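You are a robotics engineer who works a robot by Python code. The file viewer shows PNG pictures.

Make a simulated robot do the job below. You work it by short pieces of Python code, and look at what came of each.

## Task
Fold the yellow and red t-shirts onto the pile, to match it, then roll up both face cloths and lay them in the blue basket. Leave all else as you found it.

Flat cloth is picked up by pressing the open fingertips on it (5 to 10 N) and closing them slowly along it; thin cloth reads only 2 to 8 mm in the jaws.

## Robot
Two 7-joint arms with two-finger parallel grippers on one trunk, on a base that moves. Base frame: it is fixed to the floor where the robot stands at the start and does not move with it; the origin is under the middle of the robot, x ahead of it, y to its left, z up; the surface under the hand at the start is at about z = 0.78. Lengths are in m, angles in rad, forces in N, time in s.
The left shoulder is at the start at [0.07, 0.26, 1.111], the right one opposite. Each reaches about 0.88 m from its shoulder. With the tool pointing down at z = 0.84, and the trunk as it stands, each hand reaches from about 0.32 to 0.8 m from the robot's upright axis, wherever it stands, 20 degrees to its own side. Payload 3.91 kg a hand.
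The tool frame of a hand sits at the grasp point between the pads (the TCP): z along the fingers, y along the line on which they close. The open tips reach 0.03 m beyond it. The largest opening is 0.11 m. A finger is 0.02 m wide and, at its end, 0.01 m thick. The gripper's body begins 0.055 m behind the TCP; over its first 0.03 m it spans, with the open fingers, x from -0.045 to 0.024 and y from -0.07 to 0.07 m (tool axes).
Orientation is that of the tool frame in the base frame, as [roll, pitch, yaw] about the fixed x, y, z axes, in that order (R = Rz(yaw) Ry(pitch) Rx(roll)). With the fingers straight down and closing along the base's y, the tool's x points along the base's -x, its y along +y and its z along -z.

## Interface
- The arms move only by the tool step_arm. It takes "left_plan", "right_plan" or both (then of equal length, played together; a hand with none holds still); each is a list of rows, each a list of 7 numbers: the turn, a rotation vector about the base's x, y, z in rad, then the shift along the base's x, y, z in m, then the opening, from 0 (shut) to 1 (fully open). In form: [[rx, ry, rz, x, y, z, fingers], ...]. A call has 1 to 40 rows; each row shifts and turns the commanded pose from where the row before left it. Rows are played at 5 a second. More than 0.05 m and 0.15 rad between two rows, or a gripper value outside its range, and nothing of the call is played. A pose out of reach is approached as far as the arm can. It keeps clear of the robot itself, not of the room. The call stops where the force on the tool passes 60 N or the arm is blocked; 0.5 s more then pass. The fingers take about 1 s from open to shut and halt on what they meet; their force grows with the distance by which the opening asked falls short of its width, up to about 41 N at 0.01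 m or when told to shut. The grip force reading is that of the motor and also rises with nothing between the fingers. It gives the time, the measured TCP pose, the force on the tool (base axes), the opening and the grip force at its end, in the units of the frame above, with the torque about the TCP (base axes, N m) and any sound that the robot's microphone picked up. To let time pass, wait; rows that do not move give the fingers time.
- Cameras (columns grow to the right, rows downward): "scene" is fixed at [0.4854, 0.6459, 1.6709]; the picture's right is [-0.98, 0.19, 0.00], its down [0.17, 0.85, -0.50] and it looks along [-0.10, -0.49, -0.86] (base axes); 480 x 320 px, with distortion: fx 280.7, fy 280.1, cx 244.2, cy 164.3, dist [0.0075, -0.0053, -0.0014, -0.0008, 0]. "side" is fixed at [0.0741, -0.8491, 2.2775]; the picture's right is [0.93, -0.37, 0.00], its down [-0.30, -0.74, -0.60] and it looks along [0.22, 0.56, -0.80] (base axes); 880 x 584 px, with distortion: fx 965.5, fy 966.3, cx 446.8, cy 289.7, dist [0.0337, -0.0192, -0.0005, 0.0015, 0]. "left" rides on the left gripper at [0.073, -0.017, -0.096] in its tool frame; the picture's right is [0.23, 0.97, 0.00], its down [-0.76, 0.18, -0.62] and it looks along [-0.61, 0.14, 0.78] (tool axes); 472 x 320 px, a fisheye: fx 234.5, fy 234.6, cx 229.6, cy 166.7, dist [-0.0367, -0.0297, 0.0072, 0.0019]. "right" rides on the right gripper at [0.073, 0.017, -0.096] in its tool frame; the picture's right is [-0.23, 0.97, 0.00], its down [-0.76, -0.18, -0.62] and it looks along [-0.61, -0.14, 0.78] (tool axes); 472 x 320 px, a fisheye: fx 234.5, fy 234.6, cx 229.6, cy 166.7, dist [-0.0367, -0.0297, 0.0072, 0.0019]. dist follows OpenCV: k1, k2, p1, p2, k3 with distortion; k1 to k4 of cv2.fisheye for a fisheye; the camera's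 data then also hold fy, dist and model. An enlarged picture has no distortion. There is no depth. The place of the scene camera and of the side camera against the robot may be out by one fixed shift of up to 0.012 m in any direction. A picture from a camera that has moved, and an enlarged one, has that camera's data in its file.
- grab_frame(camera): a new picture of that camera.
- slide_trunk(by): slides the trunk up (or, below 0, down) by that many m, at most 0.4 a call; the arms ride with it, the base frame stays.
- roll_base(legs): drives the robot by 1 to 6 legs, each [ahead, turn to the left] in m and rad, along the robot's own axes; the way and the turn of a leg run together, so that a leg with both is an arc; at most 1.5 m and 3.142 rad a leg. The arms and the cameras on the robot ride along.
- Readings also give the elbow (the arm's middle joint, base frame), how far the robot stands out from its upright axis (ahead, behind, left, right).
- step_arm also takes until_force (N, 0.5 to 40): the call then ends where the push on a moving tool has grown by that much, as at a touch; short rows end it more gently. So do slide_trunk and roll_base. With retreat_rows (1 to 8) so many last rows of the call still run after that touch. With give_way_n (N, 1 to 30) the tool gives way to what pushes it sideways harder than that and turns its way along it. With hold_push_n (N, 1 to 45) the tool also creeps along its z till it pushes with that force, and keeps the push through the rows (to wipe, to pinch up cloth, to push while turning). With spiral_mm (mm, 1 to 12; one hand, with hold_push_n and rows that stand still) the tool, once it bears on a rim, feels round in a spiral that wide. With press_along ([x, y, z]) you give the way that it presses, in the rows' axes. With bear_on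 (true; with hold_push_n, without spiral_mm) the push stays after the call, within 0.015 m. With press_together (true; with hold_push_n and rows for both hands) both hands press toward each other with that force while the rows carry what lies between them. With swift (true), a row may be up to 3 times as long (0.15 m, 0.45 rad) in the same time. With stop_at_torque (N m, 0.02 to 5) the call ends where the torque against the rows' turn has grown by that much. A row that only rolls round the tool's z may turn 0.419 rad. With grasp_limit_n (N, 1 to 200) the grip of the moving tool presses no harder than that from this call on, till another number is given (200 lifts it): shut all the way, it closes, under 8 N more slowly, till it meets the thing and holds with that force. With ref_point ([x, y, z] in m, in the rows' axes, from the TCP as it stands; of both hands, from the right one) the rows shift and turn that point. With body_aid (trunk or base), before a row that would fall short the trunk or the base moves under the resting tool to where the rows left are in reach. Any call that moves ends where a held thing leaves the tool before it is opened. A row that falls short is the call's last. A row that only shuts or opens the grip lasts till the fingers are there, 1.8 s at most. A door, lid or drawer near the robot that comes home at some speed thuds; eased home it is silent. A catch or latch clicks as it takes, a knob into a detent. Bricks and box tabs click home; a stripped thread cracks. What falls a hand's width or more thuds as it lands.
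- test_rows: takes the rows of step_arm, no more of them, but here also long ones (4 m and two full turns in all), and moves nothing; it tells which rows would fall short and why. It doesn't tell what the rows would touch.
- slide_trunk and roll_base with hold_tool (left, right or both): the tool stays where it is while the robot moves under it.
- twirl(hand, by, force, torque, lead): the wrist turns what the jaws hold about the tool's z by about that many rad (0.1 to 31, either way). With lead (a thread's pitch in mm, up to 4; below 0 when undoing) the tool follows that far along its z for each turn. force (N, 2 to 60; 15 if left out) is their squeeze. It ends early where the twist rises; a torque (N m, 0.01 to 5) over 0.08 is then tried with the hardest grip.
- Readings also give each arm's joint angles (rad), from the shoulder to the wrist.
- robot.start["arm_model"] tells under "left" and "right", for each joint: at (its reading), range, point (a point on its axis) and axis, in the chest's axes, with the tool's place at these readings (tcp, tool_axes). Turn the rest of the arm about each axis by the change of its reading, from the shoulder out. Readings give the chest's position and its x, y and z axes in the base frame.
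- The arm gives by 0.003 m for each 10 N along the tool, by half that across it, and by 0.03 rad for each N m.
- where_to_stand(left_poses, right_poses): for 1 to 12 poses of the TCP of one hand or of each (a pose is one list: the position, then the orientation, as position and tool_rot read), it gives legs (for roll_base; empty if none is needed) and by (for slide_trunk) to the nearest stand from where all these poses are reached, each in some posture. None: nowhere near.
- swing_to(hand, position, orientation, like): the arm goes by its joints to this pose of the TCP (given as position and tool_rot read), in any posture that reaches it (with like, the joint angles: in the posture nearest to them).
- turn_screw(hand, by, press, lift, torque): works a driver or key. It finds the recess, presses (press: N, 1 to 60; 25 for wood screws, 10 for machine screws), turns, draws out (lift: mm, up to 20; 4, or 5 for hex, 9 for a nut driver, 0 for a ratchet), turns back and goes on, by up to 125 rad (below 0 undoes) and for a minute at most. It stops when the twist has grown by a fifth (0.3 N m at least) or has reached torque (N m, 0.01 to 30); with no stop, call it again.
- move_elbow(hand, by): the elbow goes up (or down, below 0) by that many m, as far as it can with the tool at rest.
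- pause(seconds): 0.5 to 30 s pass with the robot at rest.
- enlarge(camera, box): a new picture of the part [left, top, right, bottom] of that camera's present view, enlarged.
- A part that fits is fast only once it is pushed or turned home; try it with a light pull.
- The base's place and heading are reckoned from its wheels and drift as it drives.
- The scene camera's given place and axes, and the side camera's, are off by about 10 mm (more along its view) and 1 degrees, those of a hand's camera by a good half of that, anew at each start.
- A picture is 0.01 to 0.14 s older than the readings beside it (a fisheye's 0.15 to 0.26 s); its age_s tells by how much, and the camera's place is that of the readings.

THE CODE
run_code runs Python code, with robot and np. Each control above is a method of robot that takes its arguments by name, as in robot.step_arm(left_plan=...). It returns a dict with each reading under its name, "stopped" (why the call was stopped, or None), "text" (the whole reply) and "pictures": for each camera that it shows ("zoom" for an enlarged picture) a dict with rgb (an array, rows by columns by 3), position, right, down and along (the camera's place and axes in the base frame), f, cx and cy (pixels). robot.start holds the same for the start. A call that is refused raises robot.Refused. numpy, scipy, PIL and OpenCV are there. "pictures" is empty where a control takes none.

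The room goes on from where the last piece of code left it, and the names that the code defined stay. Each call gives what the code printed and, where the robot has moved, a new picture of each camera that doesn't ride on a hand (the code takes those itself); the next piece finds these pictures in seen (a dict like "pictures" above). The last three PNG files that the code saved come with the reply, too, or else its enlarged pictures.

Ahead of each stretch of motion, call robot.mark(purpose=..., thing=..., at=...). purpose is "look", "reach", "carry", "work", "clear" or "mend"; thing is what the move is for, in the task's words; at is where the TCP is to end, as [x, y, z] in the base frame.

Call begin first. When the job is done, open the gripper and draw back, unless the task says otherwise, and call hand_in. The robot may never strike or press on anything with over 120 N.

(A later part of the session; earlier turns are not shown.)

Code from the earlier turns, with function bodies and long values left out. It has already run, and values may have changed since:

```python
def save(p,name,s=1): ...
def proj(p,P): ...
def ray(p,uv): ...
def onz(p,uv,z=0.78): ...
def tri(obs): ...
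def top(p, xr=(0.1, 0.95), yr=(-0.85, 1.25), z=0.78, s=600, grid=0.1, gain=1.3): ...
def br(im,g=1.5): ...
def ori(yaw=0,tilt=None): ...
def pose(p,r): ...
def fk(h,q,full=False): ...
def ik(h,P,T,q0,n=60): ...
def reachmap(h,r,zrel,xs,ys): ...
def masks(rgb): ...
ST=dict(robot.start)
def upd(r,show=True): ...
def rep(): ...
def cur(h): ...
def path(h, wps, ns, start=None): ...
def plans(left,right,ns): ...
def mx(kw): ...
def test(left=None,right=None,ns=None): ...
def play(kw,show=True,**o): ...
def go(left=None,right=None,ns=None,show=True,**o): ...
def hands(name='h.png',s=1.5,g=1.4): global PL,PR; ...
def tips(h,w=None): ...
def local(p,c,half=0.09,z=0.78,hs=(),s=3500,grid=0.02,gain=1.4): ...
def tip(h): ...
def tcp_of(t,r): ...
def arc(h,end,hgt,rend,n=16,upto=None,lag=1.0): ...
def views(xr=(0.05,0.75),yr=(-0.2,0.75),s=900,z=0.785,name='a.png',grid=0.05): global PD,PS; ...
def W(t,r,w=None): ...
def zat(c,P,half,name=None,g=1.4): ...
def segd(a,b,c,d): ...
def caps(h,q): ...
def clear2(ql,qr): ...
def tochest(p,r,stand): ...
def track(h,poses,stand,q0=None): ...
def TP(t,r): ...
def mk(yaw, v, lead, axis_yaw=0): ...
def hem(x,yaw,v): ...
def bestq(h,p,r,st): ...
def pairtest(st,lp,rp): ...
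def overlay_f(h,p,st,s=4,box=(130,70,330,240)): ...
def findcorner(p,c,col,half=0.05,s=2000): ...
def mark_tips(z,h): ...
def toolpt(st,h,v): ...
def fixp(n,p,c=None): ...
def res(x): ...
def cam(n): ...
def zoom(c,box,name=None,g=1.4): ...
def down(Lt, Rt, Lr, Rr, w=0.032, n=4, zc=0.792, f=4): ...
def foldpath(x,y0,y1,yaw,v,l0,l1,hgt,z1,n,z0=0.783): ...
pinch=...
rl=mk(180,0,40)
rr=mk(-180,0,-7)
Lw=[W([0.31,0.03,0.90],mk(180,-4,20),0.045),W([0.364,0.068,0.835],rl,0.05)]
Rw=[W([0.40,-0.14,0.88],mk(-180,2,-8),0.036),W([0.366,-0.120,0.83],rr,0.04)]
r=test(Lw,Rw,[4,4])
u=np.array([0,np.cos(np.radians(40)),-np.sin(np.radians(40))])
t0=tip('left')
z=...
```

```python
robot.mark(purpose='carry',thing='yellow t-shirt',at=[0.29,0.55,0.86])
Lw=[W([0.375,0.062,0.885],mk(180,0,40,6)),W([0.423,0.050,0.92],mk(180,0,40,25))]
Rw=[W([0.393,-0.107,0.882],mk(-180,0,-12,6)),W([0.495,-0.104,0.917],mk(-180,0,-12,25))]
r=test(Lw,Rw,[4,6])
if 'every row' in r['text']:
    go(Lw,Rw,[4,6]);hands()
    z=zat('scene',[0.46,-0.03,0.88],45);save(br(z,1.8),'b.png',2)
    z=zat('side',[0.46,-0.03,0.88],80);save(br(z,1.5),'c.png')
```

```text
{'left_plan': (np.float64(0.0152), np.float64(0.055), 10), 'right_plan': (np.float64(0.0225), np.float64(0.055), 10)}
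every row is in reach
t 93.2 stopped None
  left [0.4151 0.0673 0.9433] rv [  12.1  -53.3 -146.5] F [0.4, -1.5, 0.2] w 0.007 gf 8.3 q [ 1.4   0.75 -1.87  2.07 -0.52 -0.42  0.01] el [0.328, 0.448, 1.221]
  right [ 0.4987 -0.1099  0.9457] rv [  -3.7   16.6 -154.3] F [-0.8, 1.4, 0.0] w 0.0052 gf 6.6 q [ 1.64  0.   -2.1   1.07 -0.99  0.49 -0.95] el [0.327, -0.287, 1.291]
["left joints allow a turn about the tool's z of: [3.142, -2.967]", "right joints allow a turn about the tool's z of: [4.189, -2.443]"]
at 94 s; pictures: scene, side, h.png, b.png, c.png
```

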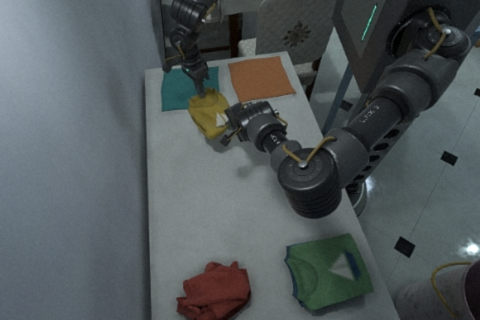

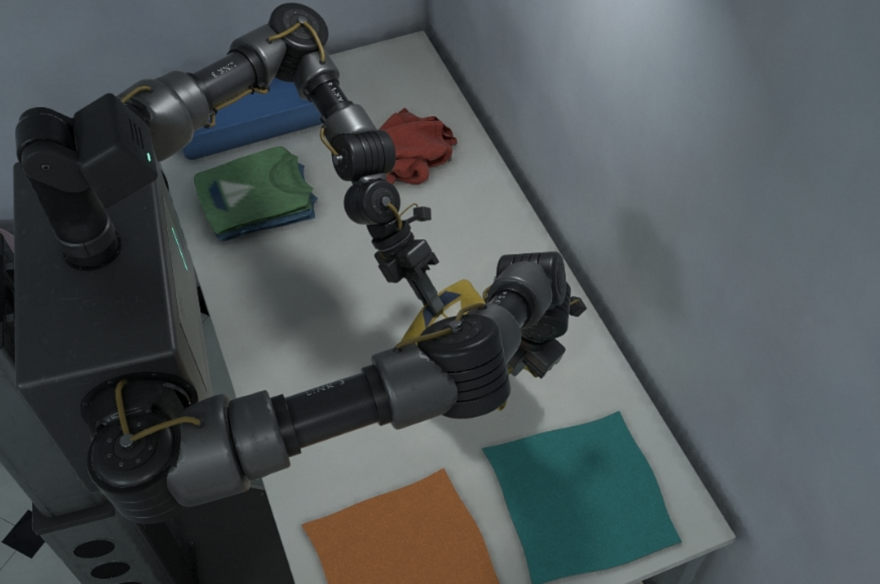

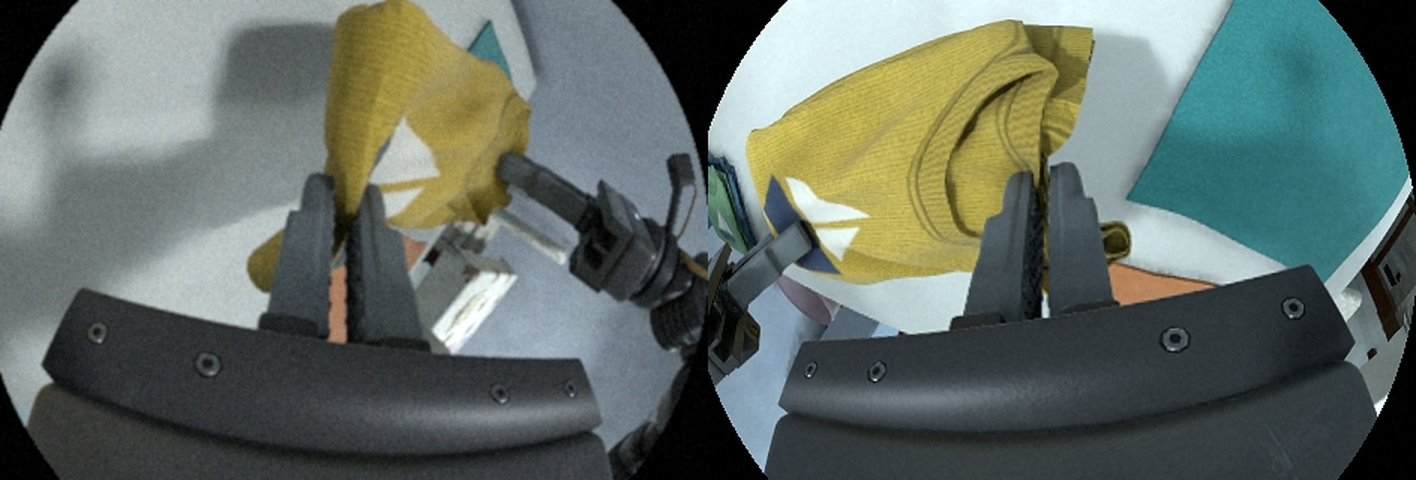

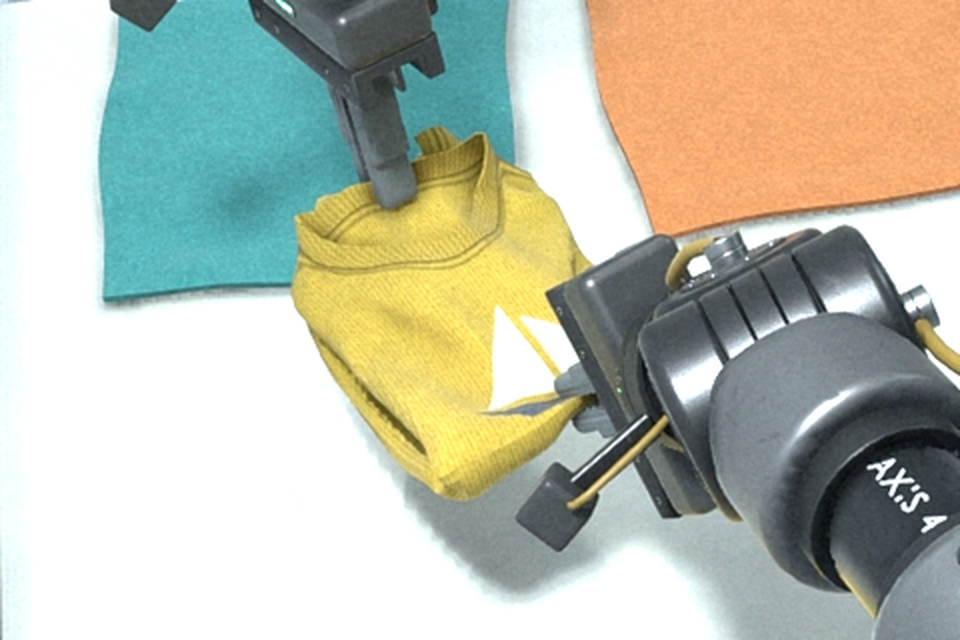

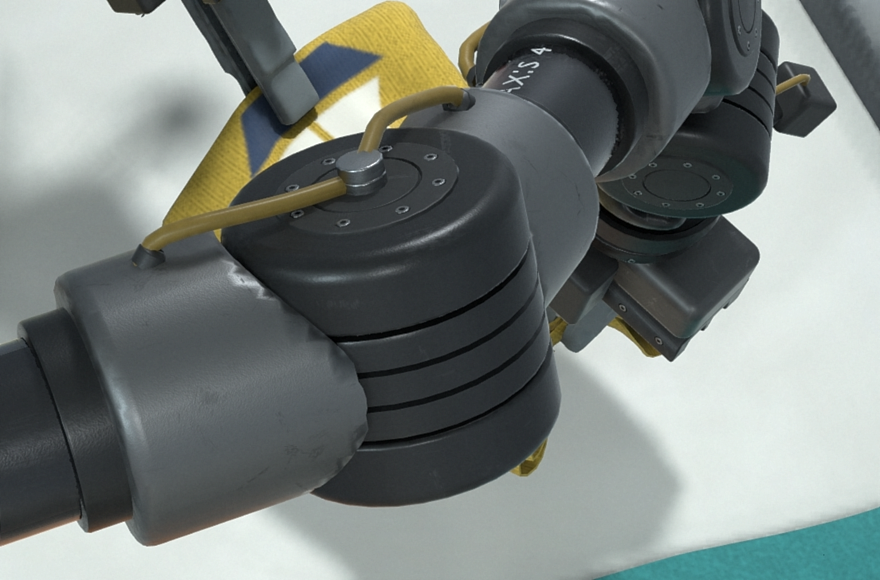

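```python
r=upd(robot.roll_base(legs=[[0,1.135],[0.08,0]]));print(ST['robot x, y, heading'],tip('left'),tip('right'))
hands()
z=zat('scene',[0.22,0.52,0.88],60);save(br(z,1.8),'b.png',2);ZS=z
z=zat('side',[0.22,0.55,0.88],80);save(br(z,1.5),'c.png');ZD=z
```

```text
t 98.6 stopped None
  left [0.1007 0.5545 0.9437] rv [ 31.5 -30.8 -85.2] F [1.1, 0.0, 0.6] w 0.0068 gf 7.8 q [ 1.4   0.74 -1.87  2.07 -0.52 -0.42  0.02] el [-0.282, 0.635, 1.221]
  right [0.2966 0.5562 0.9464] rv [ -9.8   9.6 -89.5] F [-0.5, -0.4, 0.2] w 0.005 gf 5.8 q [ 1.64  0.   -2.1   1.07 -0.99  0.49 -0.95] el [0.386, 0.327, 1.291]
[-0.0518, 0.0681, 1.023] [0.11994496 0.55485789 0.92068906] [0.29015305 0.55612719 0.917101  ]
at 100 s; pictures: scene, side, h.png, b.png, c.png
```

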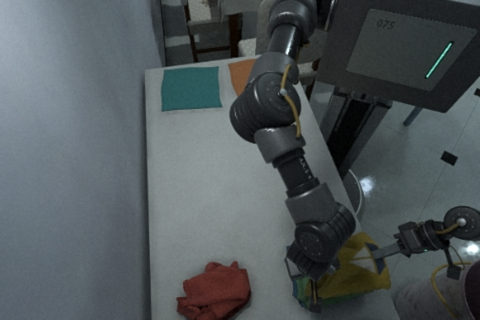

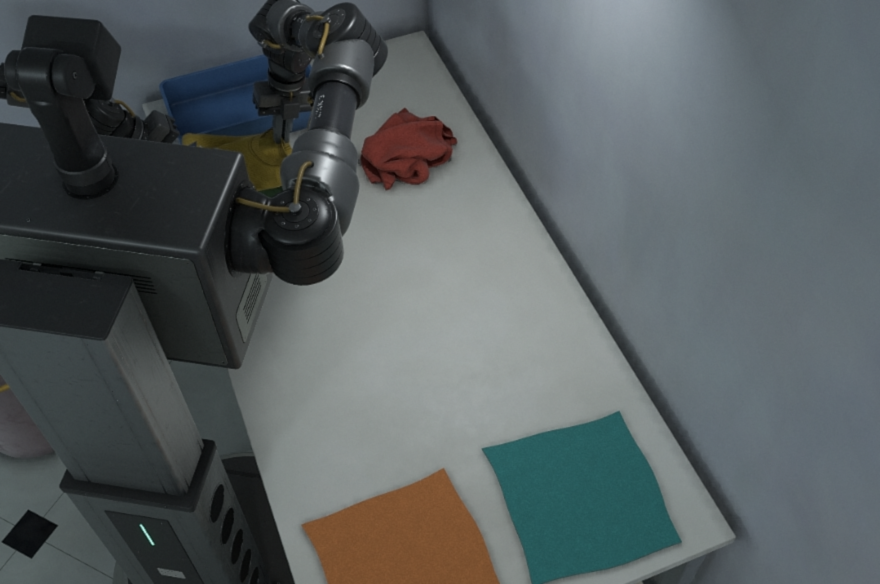

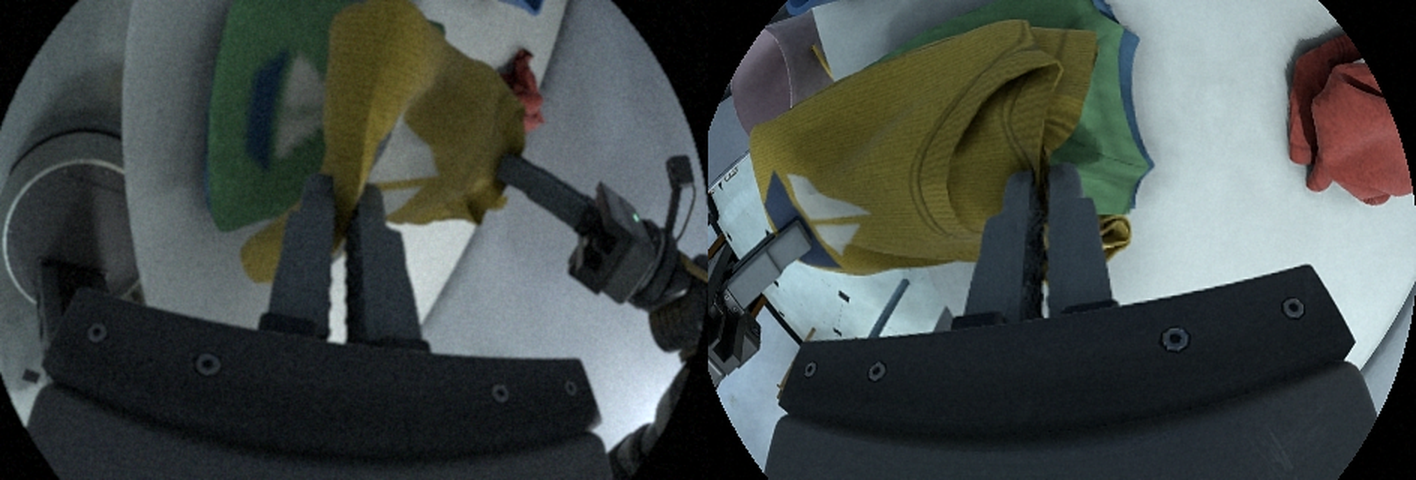

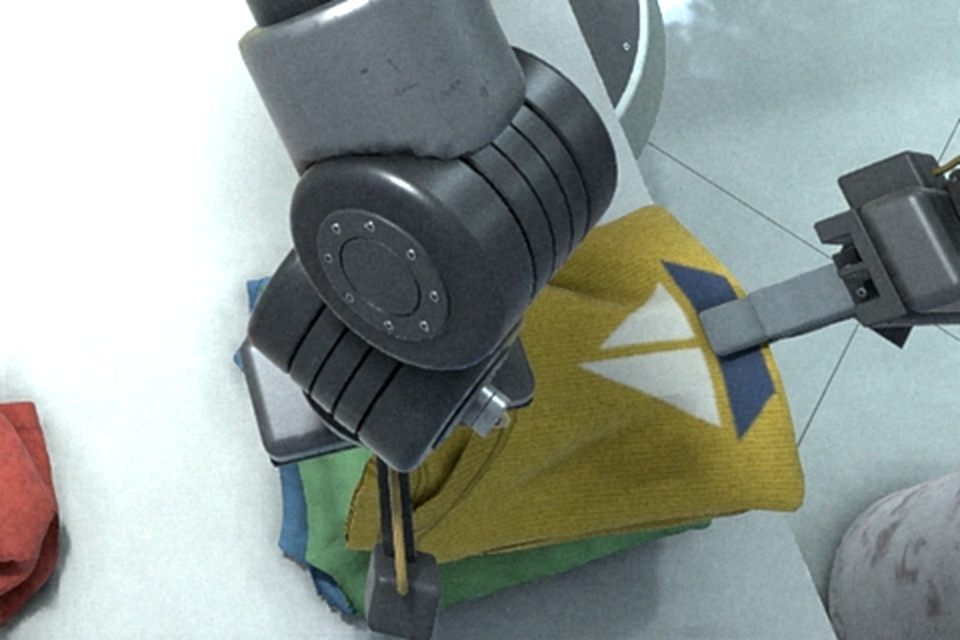

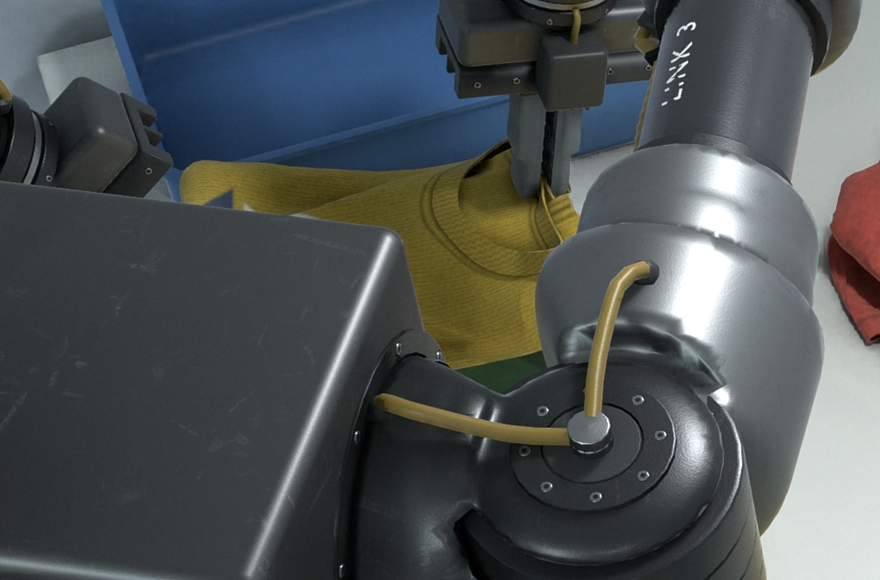

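```python
save(np.hstack([local(PL,(0.16,0.55),half=0.14,s=2200,hs=['left'],z=0.812,gain=2),local(PR,(0.3,0.55),half=0.14,s=2200,hs=['right'],z=0.812,gain=1.8)]),'a.png')
print('scene left tip',proj(ZS,tip('left'))*2,'side right tip',proj(ZD,tip('right')))
# far hem corner: right cam and scene zoom; near hem corner: ray only
print('far hem corner',tri([(PR,((1095-708)/1.5,30/1.5)),(ZS,(346/2,549/2))]))
for z in(0.83,0.85,0.87,0.89): print(z,onz(PR,[(1128-708)/1.5,235/1.5],z))
print('far spine corner',tri([(PL,(385/1.5,2/1.5)),(ZS,(800/2,508/2))]),'near',tri([(PL,(255/1.5,275/1.5)),(ZS,(662/2,208/2))]))
print('near shoulder',tri([(PL,(478/1.5,222/1.5)),(PR,(980/1.5-472,258/1.5))]))
```

```text
scene left tip [718.25359408 337.43563065] side right tip [529.51641434 179.58300234]
far hem corner [0.31280431 0.60865552 0.8492274 ]
0.83 [[0.30976086 0.46396747 0.83      ]]
0.85 [[0.31208442 0.47961451 0.85      ]]
0.87 [[0.31440799 0.49526155 0.87      ]]
0.89 [[0.31673155 0.5109086  0.89      ]]
far spine corner [0.11464033 0.63358201 0.91882955] near [0.10534014 0.48309519 0.88535976]
near shoulder [0.25121022 0.52384367 0.92878525]
at 100 s; pictures: a.png
```

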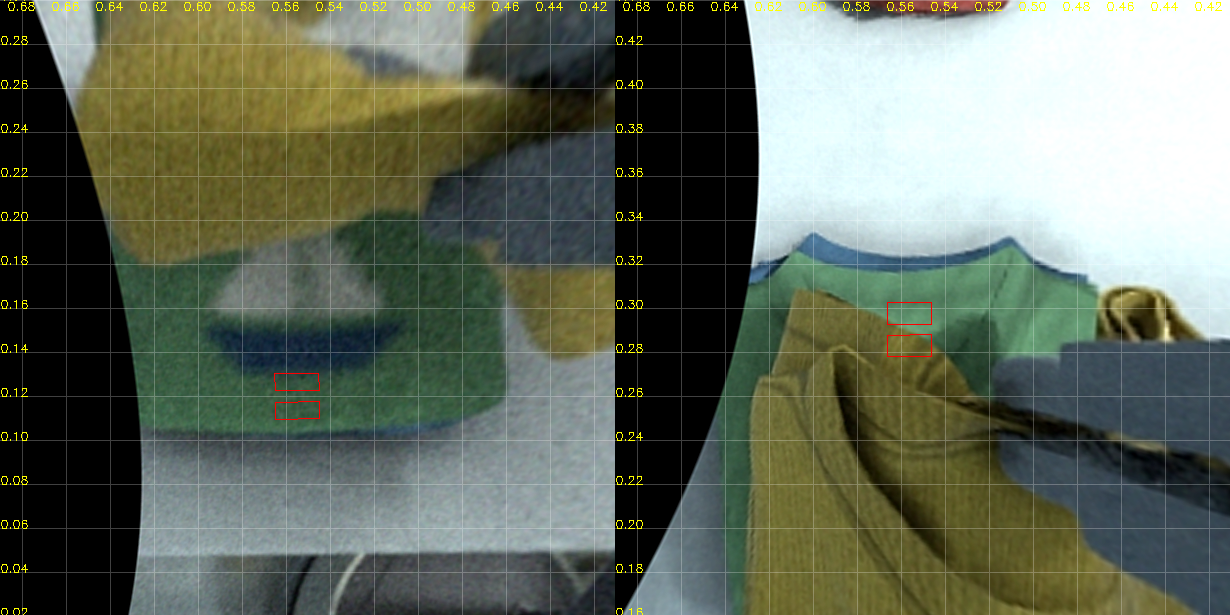

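```python
rl=mk(180,0,40,90);rr=mk(-180,0,-12,90)
Lw=[W([0.121,0.555,0.880],rl),W([0.121,0.555,0.855],rl),W([0.121,0.552,0.834],rl),W([0.121,0.553,0.823],rl)]
Rw=[W([0.291,0.577,0.882],rr),W([0.291,0.567,0.856],rr),W([0.291,0.547,0.833],rr),W([0.291,0.555,0.820],rr)]
r=test(Lw,Rw,[4,3,3,3])
if 'every row' in r['text']:
    go(Lw,Rw,[4,3,3,3]);hands()
    z=zat('scene',[0.22,0.52,0.83],55);save(br(z,1.8),'b.png',2);ZS=z
    save(np.hstack([local(PL,(0.16,0.55),half=0.14,s=2200,hs=['left'],z=0.825,gain=2),local(PR,(0.3,0.55),half=0.14,s=2200,hs=['right'],z=0.82,gain=1.8)]),'a.png')
```

```text
{'left_plan': (np.float64(0.011), np.float64(0.004), 13), 'right_plan': (np.float64(0.0125), np.float64(0.002), 13)}
every row is in reach
t 102.8 stopped None
  left [0.1014 0.5521 0.8514] rv [ 32.1 -31.8 -86. ] F [-1.8, 0.4, 13.4] w 0.0077 gf 10.6 q [ 1.19  0.7  -1.91  1.87 -0.3  -0.39 -0.24] el [-0.276, 0.619, 1.156]
  right [0.2961 0.5532 0.8551] rv [ -9.4   9.6 -89.5] F [-1.3, -3.0, 12.9] w 0.005 gf 5.6 q [ 1.46 -0.06 -2.19  0.88 -0.9   0.47 -1.02] el [0.362, 0.333, 1.223]
["left joints allow a turn about the tool's z of: [2.967, -3.491]", "right joints allow a turn about the tool's z of: [4.887, -2.269]"]
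at 104 s; pictures: scene, side, h.png, b.png, a.png
```

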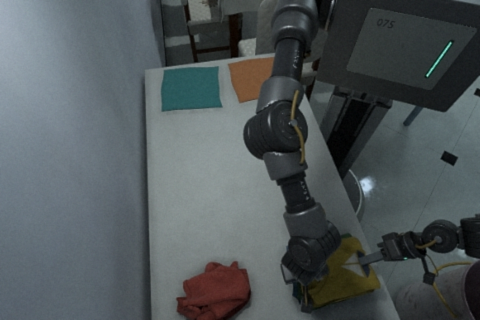

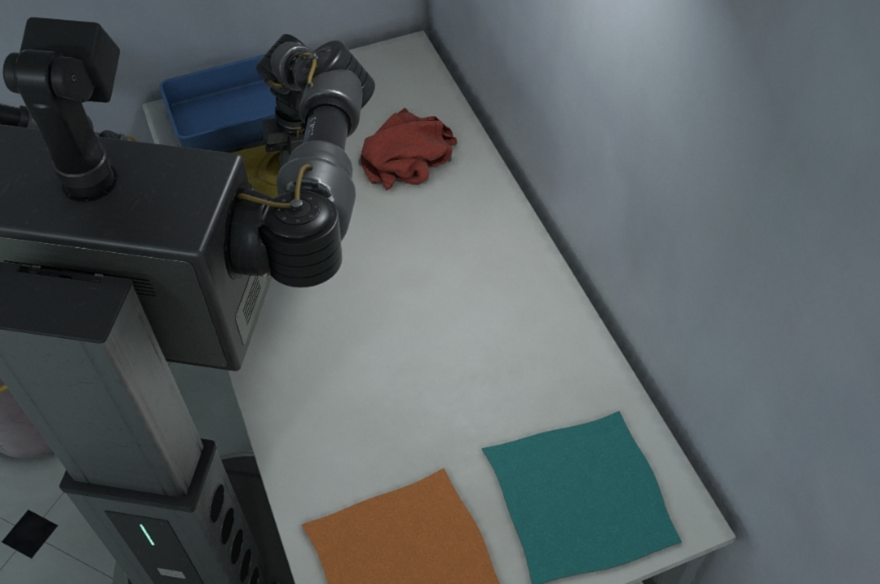

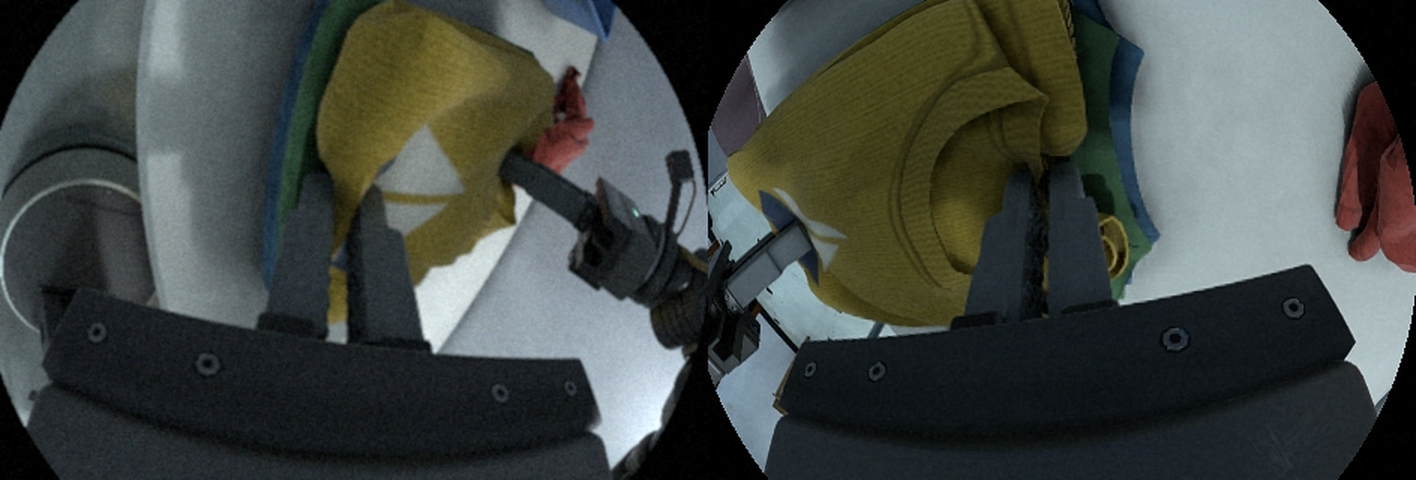

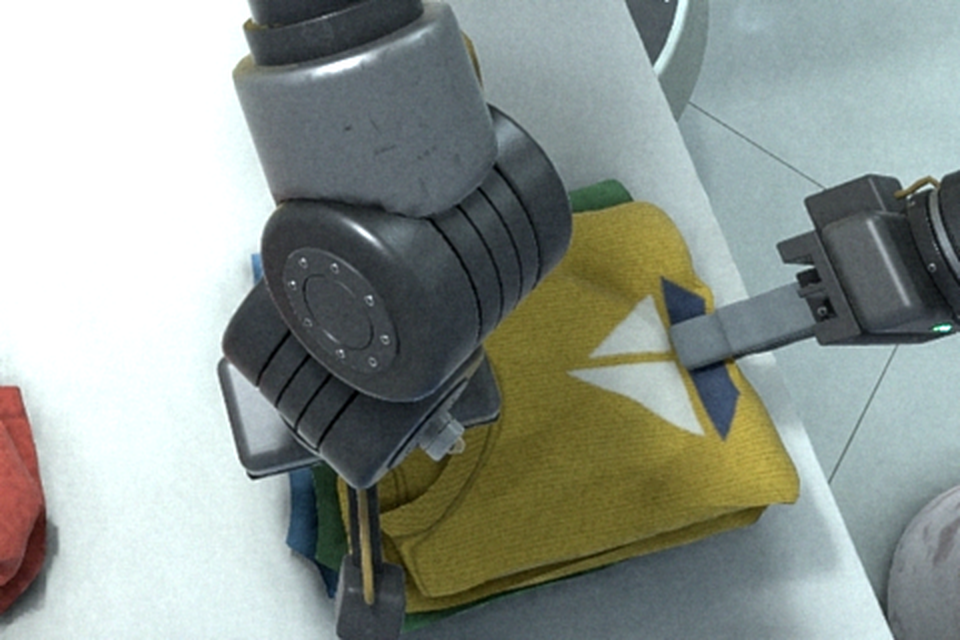

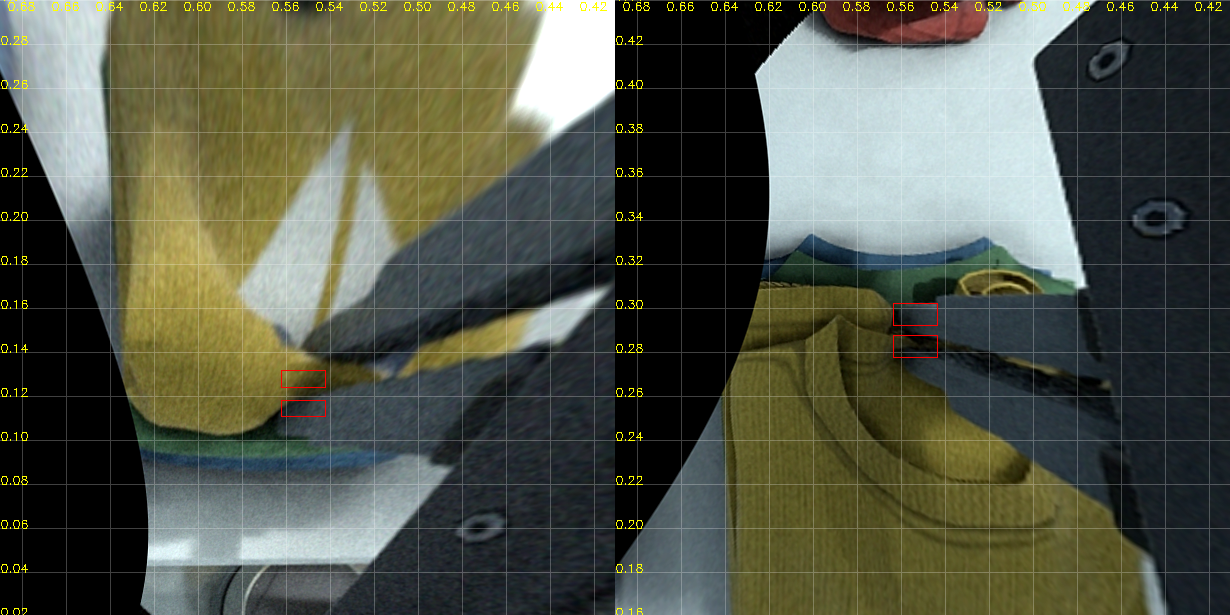

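```python
robot.mark(purpose='mend',thing='yellow t-shirt',at=[0.297,0.555,0.858])
Lw=[W([0.121,0.553,0.833],rl),W([0.121,0.553,0.833],rl),W([0.121,0.553,0.833],rl)]
Rw=[W([0.291,0.562,0.848],rr),W([0.289,0.585,0.846],rr),W([0.286,0.594,0.834],rr)]
go(Lw,Rw,[2,3,2]);hands()
z=zat('scene',[0.22,0.52,0.83],55);save(br(z,1.8),'b.png',2)
z=zat('side',[0.28,0.52,0.83],50);save(br(z,1.8),'c.png')
```

```text
t 106.3 stopped None
  left [0.1023 0.5536 0.853 ] rv [ 30.9 -31.  -85.7] F [0.5, -0.8, 4.8] w 0.0076 gf 10.3 q [ 1.2   0.7  -1.91  1.88 -0.34 -0.4  -0.21] el [-0.273, 0.621, 1.16]
  right [0.2929 0.5951 0.8587] rv [ -9.3   9.5 -89.4] F [-2.1, -1.9, 1.7] w 0.0049 gf 5.1 q [ 1.41 -0.26 -2.42  0.48 -0.85  0.78 -1.04] el [0.292, 0.352, 1.199]
["left joints allow a turn about the tool's z of: [2.967, -3.316]", "right joints allow a turn about the tool's z of: [4.189, -2.094]"]
at 107 s; pictures: scene, side, h.png, b.png, c.png
```

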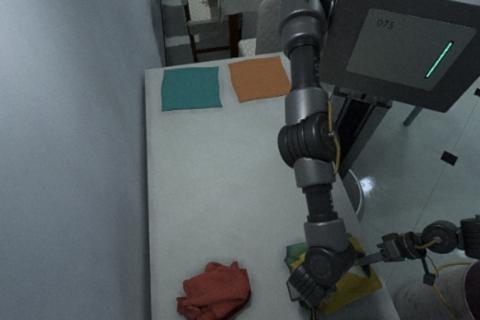

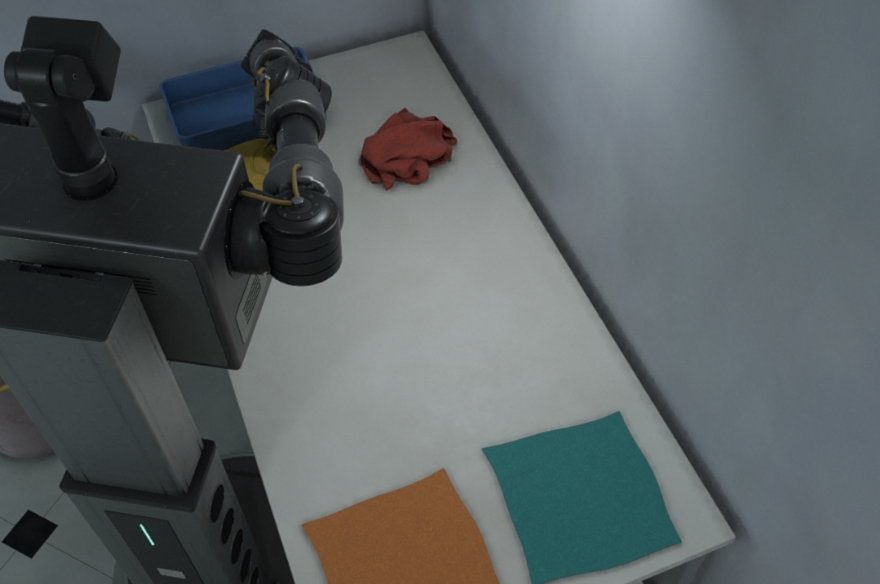

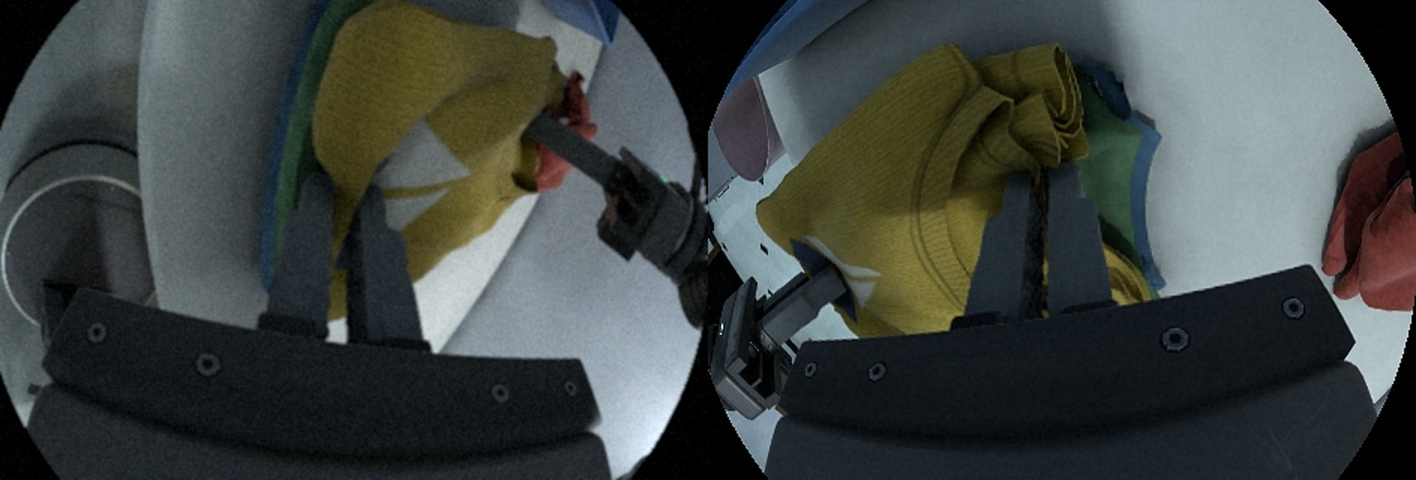

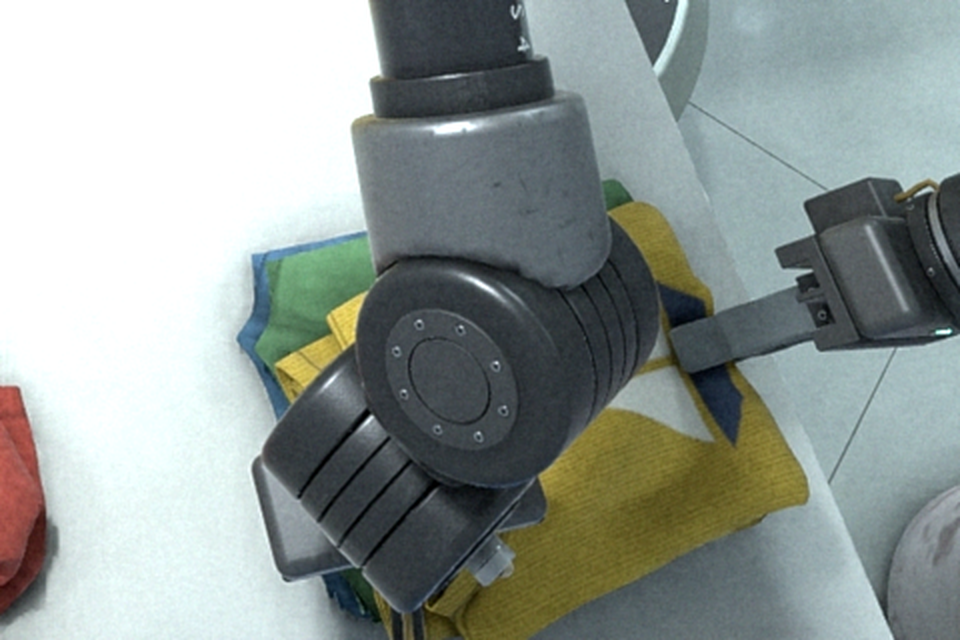

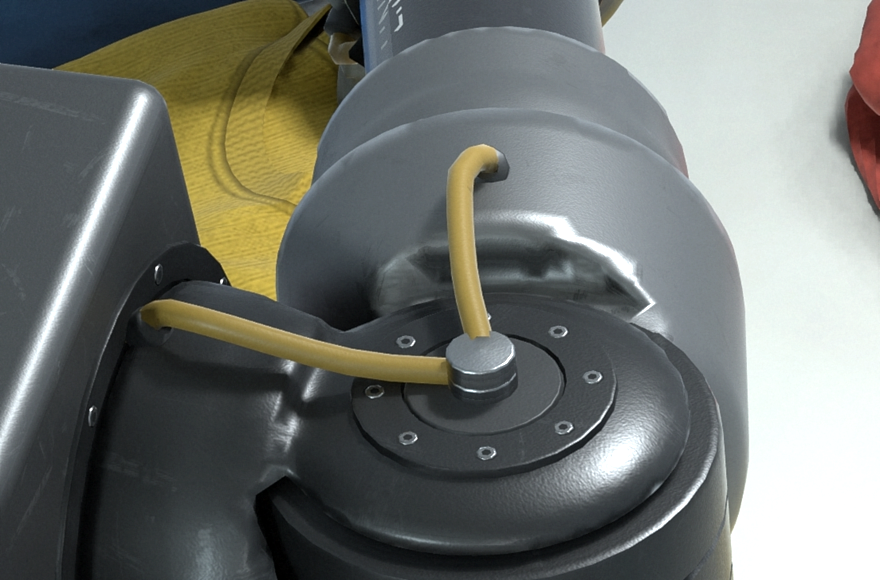

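```python
go(None,[W([0.289,0.578,0.838],rr),W([0.292,0.552,0.836],rr),W([0.293,0.552,0.830],rr)],[2,3,1]);hands('c.png')
tl=tip('left');tr=tip('right');print(tl,tr)
u=np.array([-np.cos(np.radians(40)),0,-np.sin(np.radians(40))])
Lw=[W(tl-u*0.011+[0,0,0.001],rl,0.028),W(tl-u*0.011+[-0.04,0,0.004],rl,0.03),W([0.05,0.52,0.93],mk(180,0,15,90),0.04)]
Rw=[W(tr+[0.012,0,0.004],rr,0.028),W(tr+[0.045,0,0.018],rr,0.03),W([0.40,0.46,0.95],mk(-180,0,0,80),0.04)]
robot.mark(purpose='clear',thing='yellow t-shirt',at=list(map(float,Rw[-1][0])))
r=test(Lw,Rw,[3,3,5])
if 'every row' in r['text']:
    go(Lw,Rw,[3,3,5]);hands()
    z=zat('scene',[0.22,0.52,0.83],55);save(br(z,1.8),'b.png',2)
```

```text
t 108.4 stopped None
  left [0.1022 0.5538 0.8527] rv [ 30.9 -31.1 -85.7] F [0.5, -0.9, 5.4] w 0.0076 gf 10.7 q [ 1.2   0.7  -1.91  1.88 -0.34 -0.39 -0.21] el [-0.273, 0.621, 1.16]
  right [0.2985 0.5525 0.8589] rv [ -9.9   9.3 -89.9] F [-2.6, 1.1, 1.5] w 0.0049 gf 5.2 q [ 1.45 -0.04 -2.12  0.87 -0.97  0.43 -1.07] el [0.366, 0.331, 1.22]
["right joints allow a turn about the tool's z of: [4.887, -2.269]"]
[0.12135626 0.55380733 0.82961239] [0.29216924 0.55232509 0.8295761 ]
{'left_plan': (np.float64(0.031), np.float64(0.087), 11), 'right_plan': (np.float64(0.0425), np.float64(0.054), 11)}
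every row is in reach
t 112.1 stopped None
  left [0.0432 0.5201 0.9568] rv [ 11.2 -11.4 -89.4] F [-0.2, -0.1, 0.2] w 0.0398 gf 0.1 q [ 1.62  0.56 -1.94  2.19 -1.05 -0.28  0.52] el [-0.209, 0.642, 1.289]
  right [0.4008 0.4606 0.9795] rv [  0.2  -0.2 -99.9] F [-0.2, -0.5, -0.3] w 0.04 gf 0.0 q [ 1.73  0.33 -2.01  1.52 -1.19  0.17 -0.76] el [0.481, 0.252, 1.326]
["left joints allow a turn about the tool's z of: [3.491, -2.443]", "right joints allow a turn about the tool's z of: [3.84, -2.443]"]
at 112 s; pictures: scene, side, c.png, h.png, b.png
```

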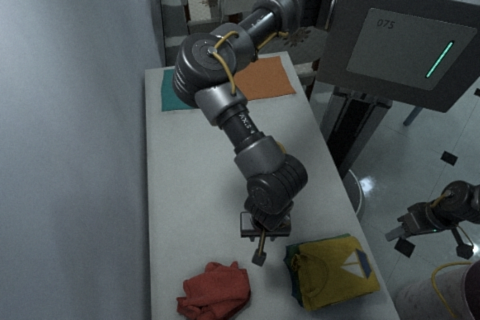

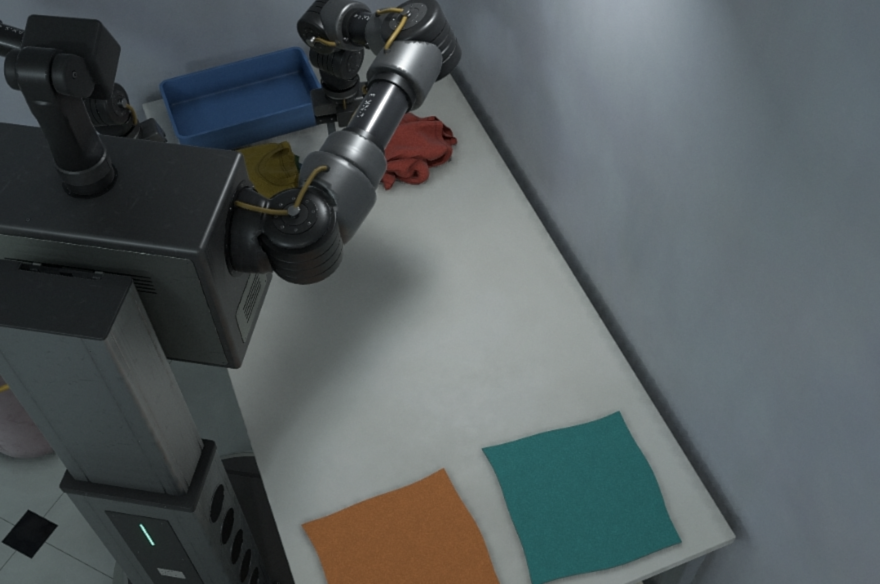

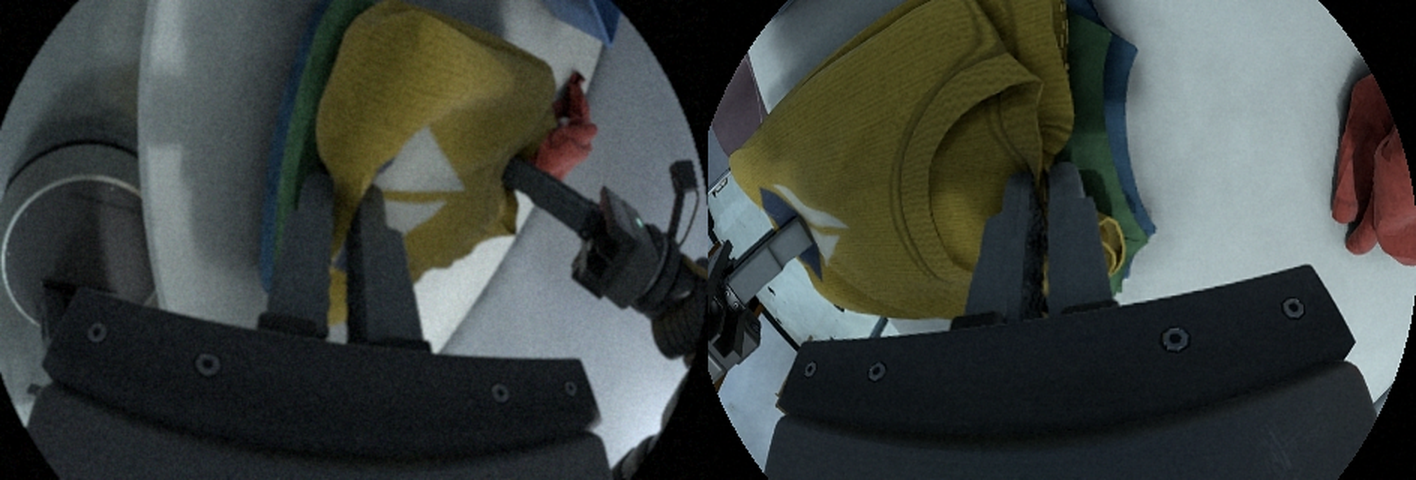

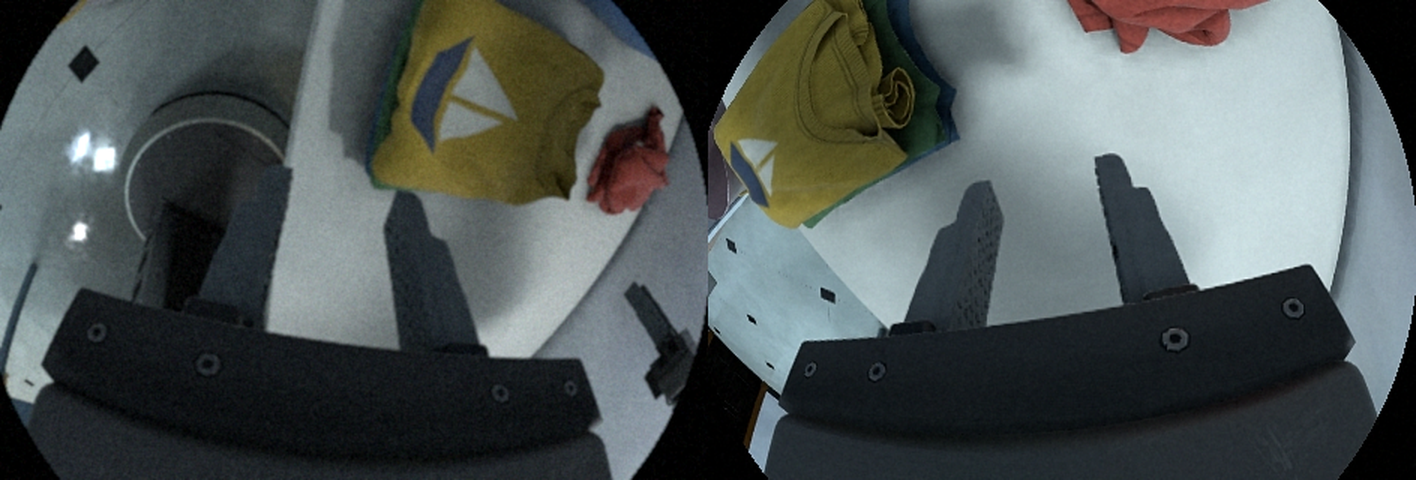

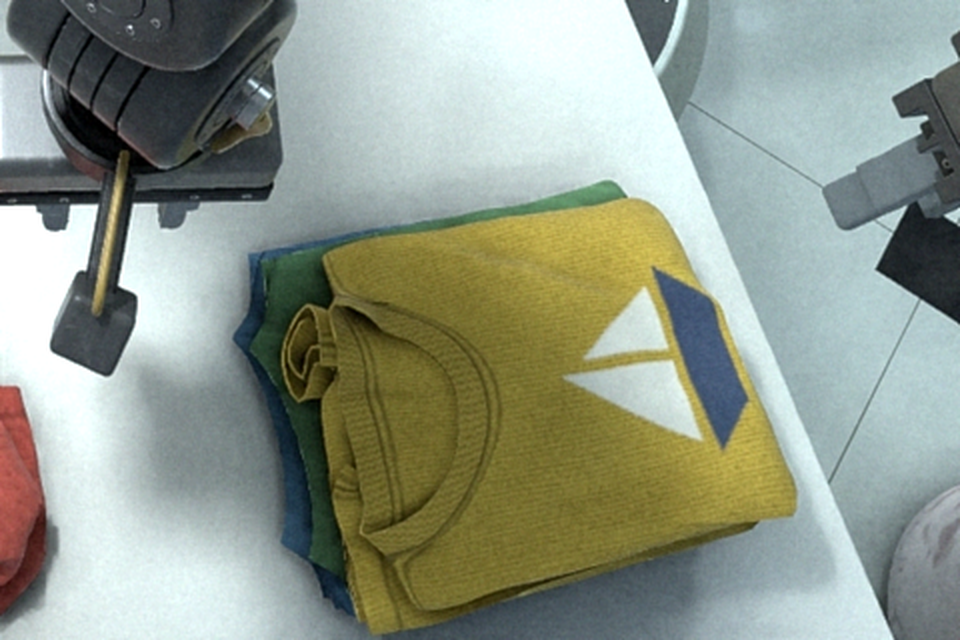

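```python
z1=zat('scene',[0.30,0.52,0.84],27);save(br(z1,2.0),'a.png',2)
z2=zoom('right',[85,20,165,110]);save(br(z2,2.2),'b.png',2)
print({k:v for k,v in z2.items() if k!='rgb'},z2['rgb'].shape)
z3=zat('side',[0.26,0.52,0.84],49);save(br(z3,1.9),'c.png')
```

```text
{'position': array([0.4286, 0.5296, 1.0755]), 'right': array([ 0.9202, -0.3914,  0.003 ]), 'down': array([-0.3083, -0.72  ,  0.6218]), 'along': array([-0.2411, -0.5731, -0.7832]), 'f': 690.2, 'cx': 655.4, 'cy': 647.8, 'age_s': 0.218} (472, 472, 3)
at 112 s; pictures: a.png, b.png, c.png
```

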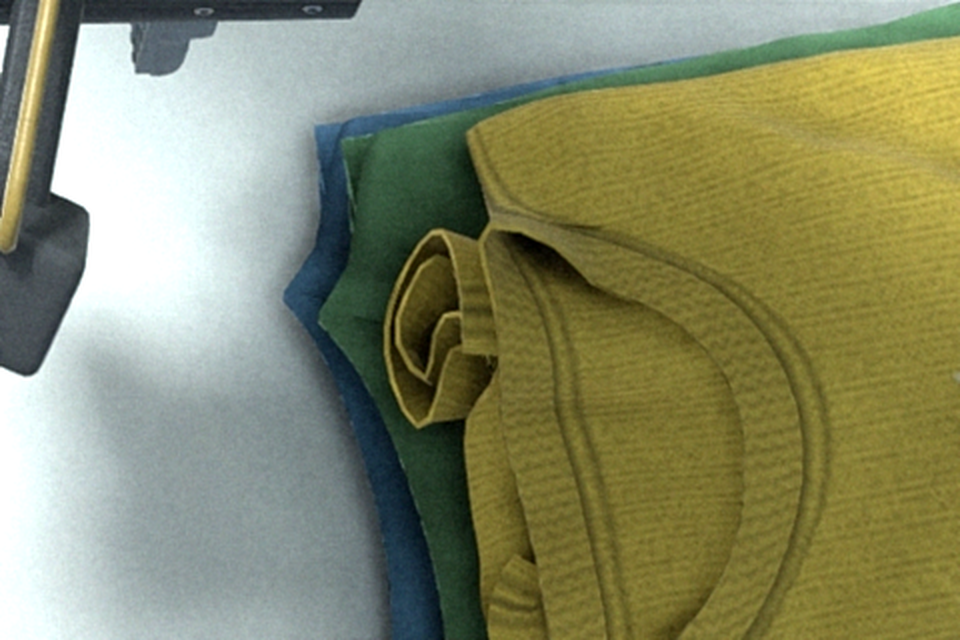

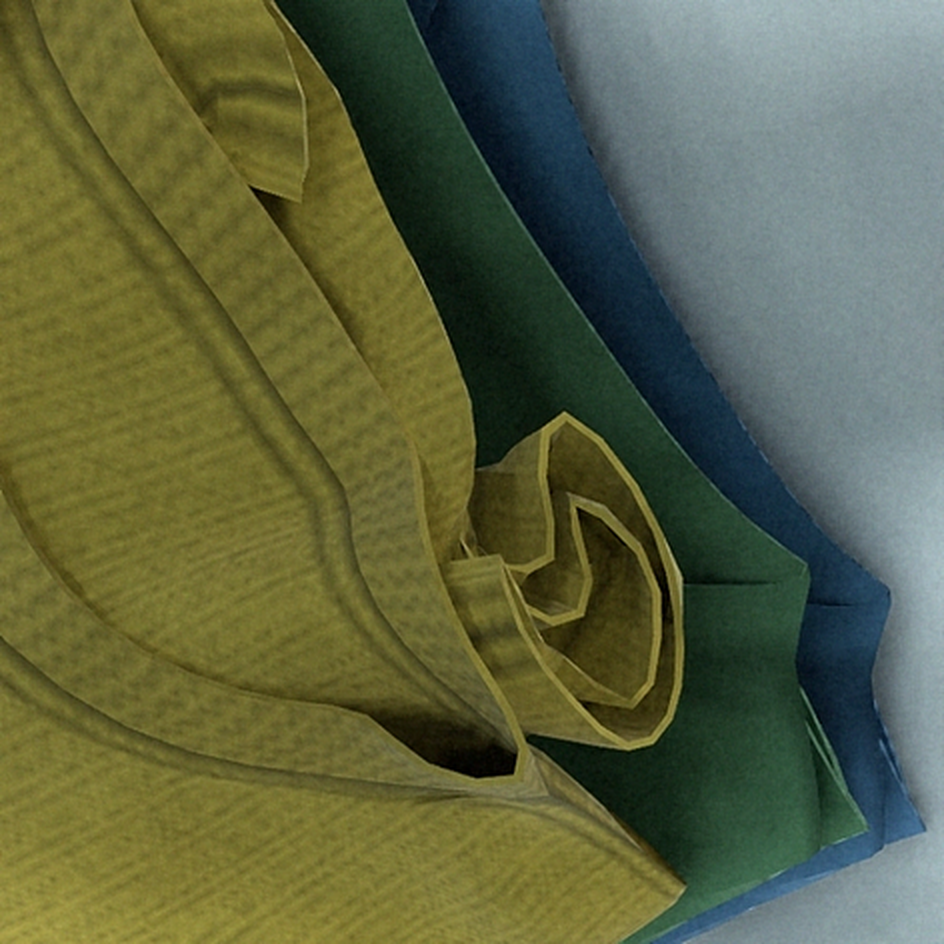

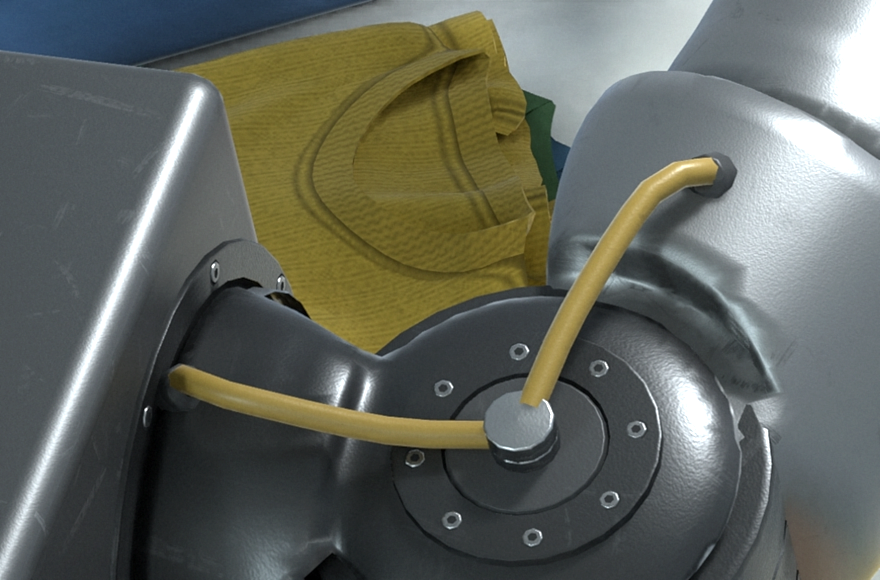

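```python
def zoom(c,box,name=None,g=1.4):
    z=robot.enlarge(camera=c,box=[int(b) for b in box])['pictures']['zoom']
    if name: save(br(z,g),name)
    return fixp(c,z)
z2f=fixp('right',z2)
def tri2(obs):
    P=tri(obs);e=[np.linalg.norm(np.cross(P-p['position'],ray(p,uv)[0])) for p,uv in obs]
    return np.round(P,4),round(max(e),4)
for n,a,b in(('wall',(440,229),(632,750)),('S',(420,428),(566,412)),('floor',(385,340),(682,585)),('flap',(463,352),(500,560)),('shoulder',(467,133),(687,888)),('collar tip',(481,235),(525,775)),('green tip',(320,322),(808,568)),('green corner',(343,140),(866,830))):
    print(n,tri2([(z1,np.array(a)/2),(z2f,np.array(b)/2)]))
```

```text
wall (array([0.3052, 0.4988, 0.8527]), np.float64(0.0012))
S (array([0.3204, 0.5395, 0.8389]), np.float64(0.001))
floor (array([0.3214, 0.5164, 0.837 ]), np.float64(0.0011))
flap (array([0.3095, 0.5278, 0.8597]), np.float64(0.0007))
shoulder (array([0.2873, 0.4737, 0.8328]), np.float64(0.001))
collar tip (array([0.3002, 0.5048, 0.8727]), np.float64(0.0003))
green tip (array([0.3338, 0.5083, 0.821 ]), np.float64(0.0007))
green corner (array([0.3142, 0.4654, 0.8127]), np.float64(0.0014))
at 112 s; pictures: none, as the robot has not moved
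```

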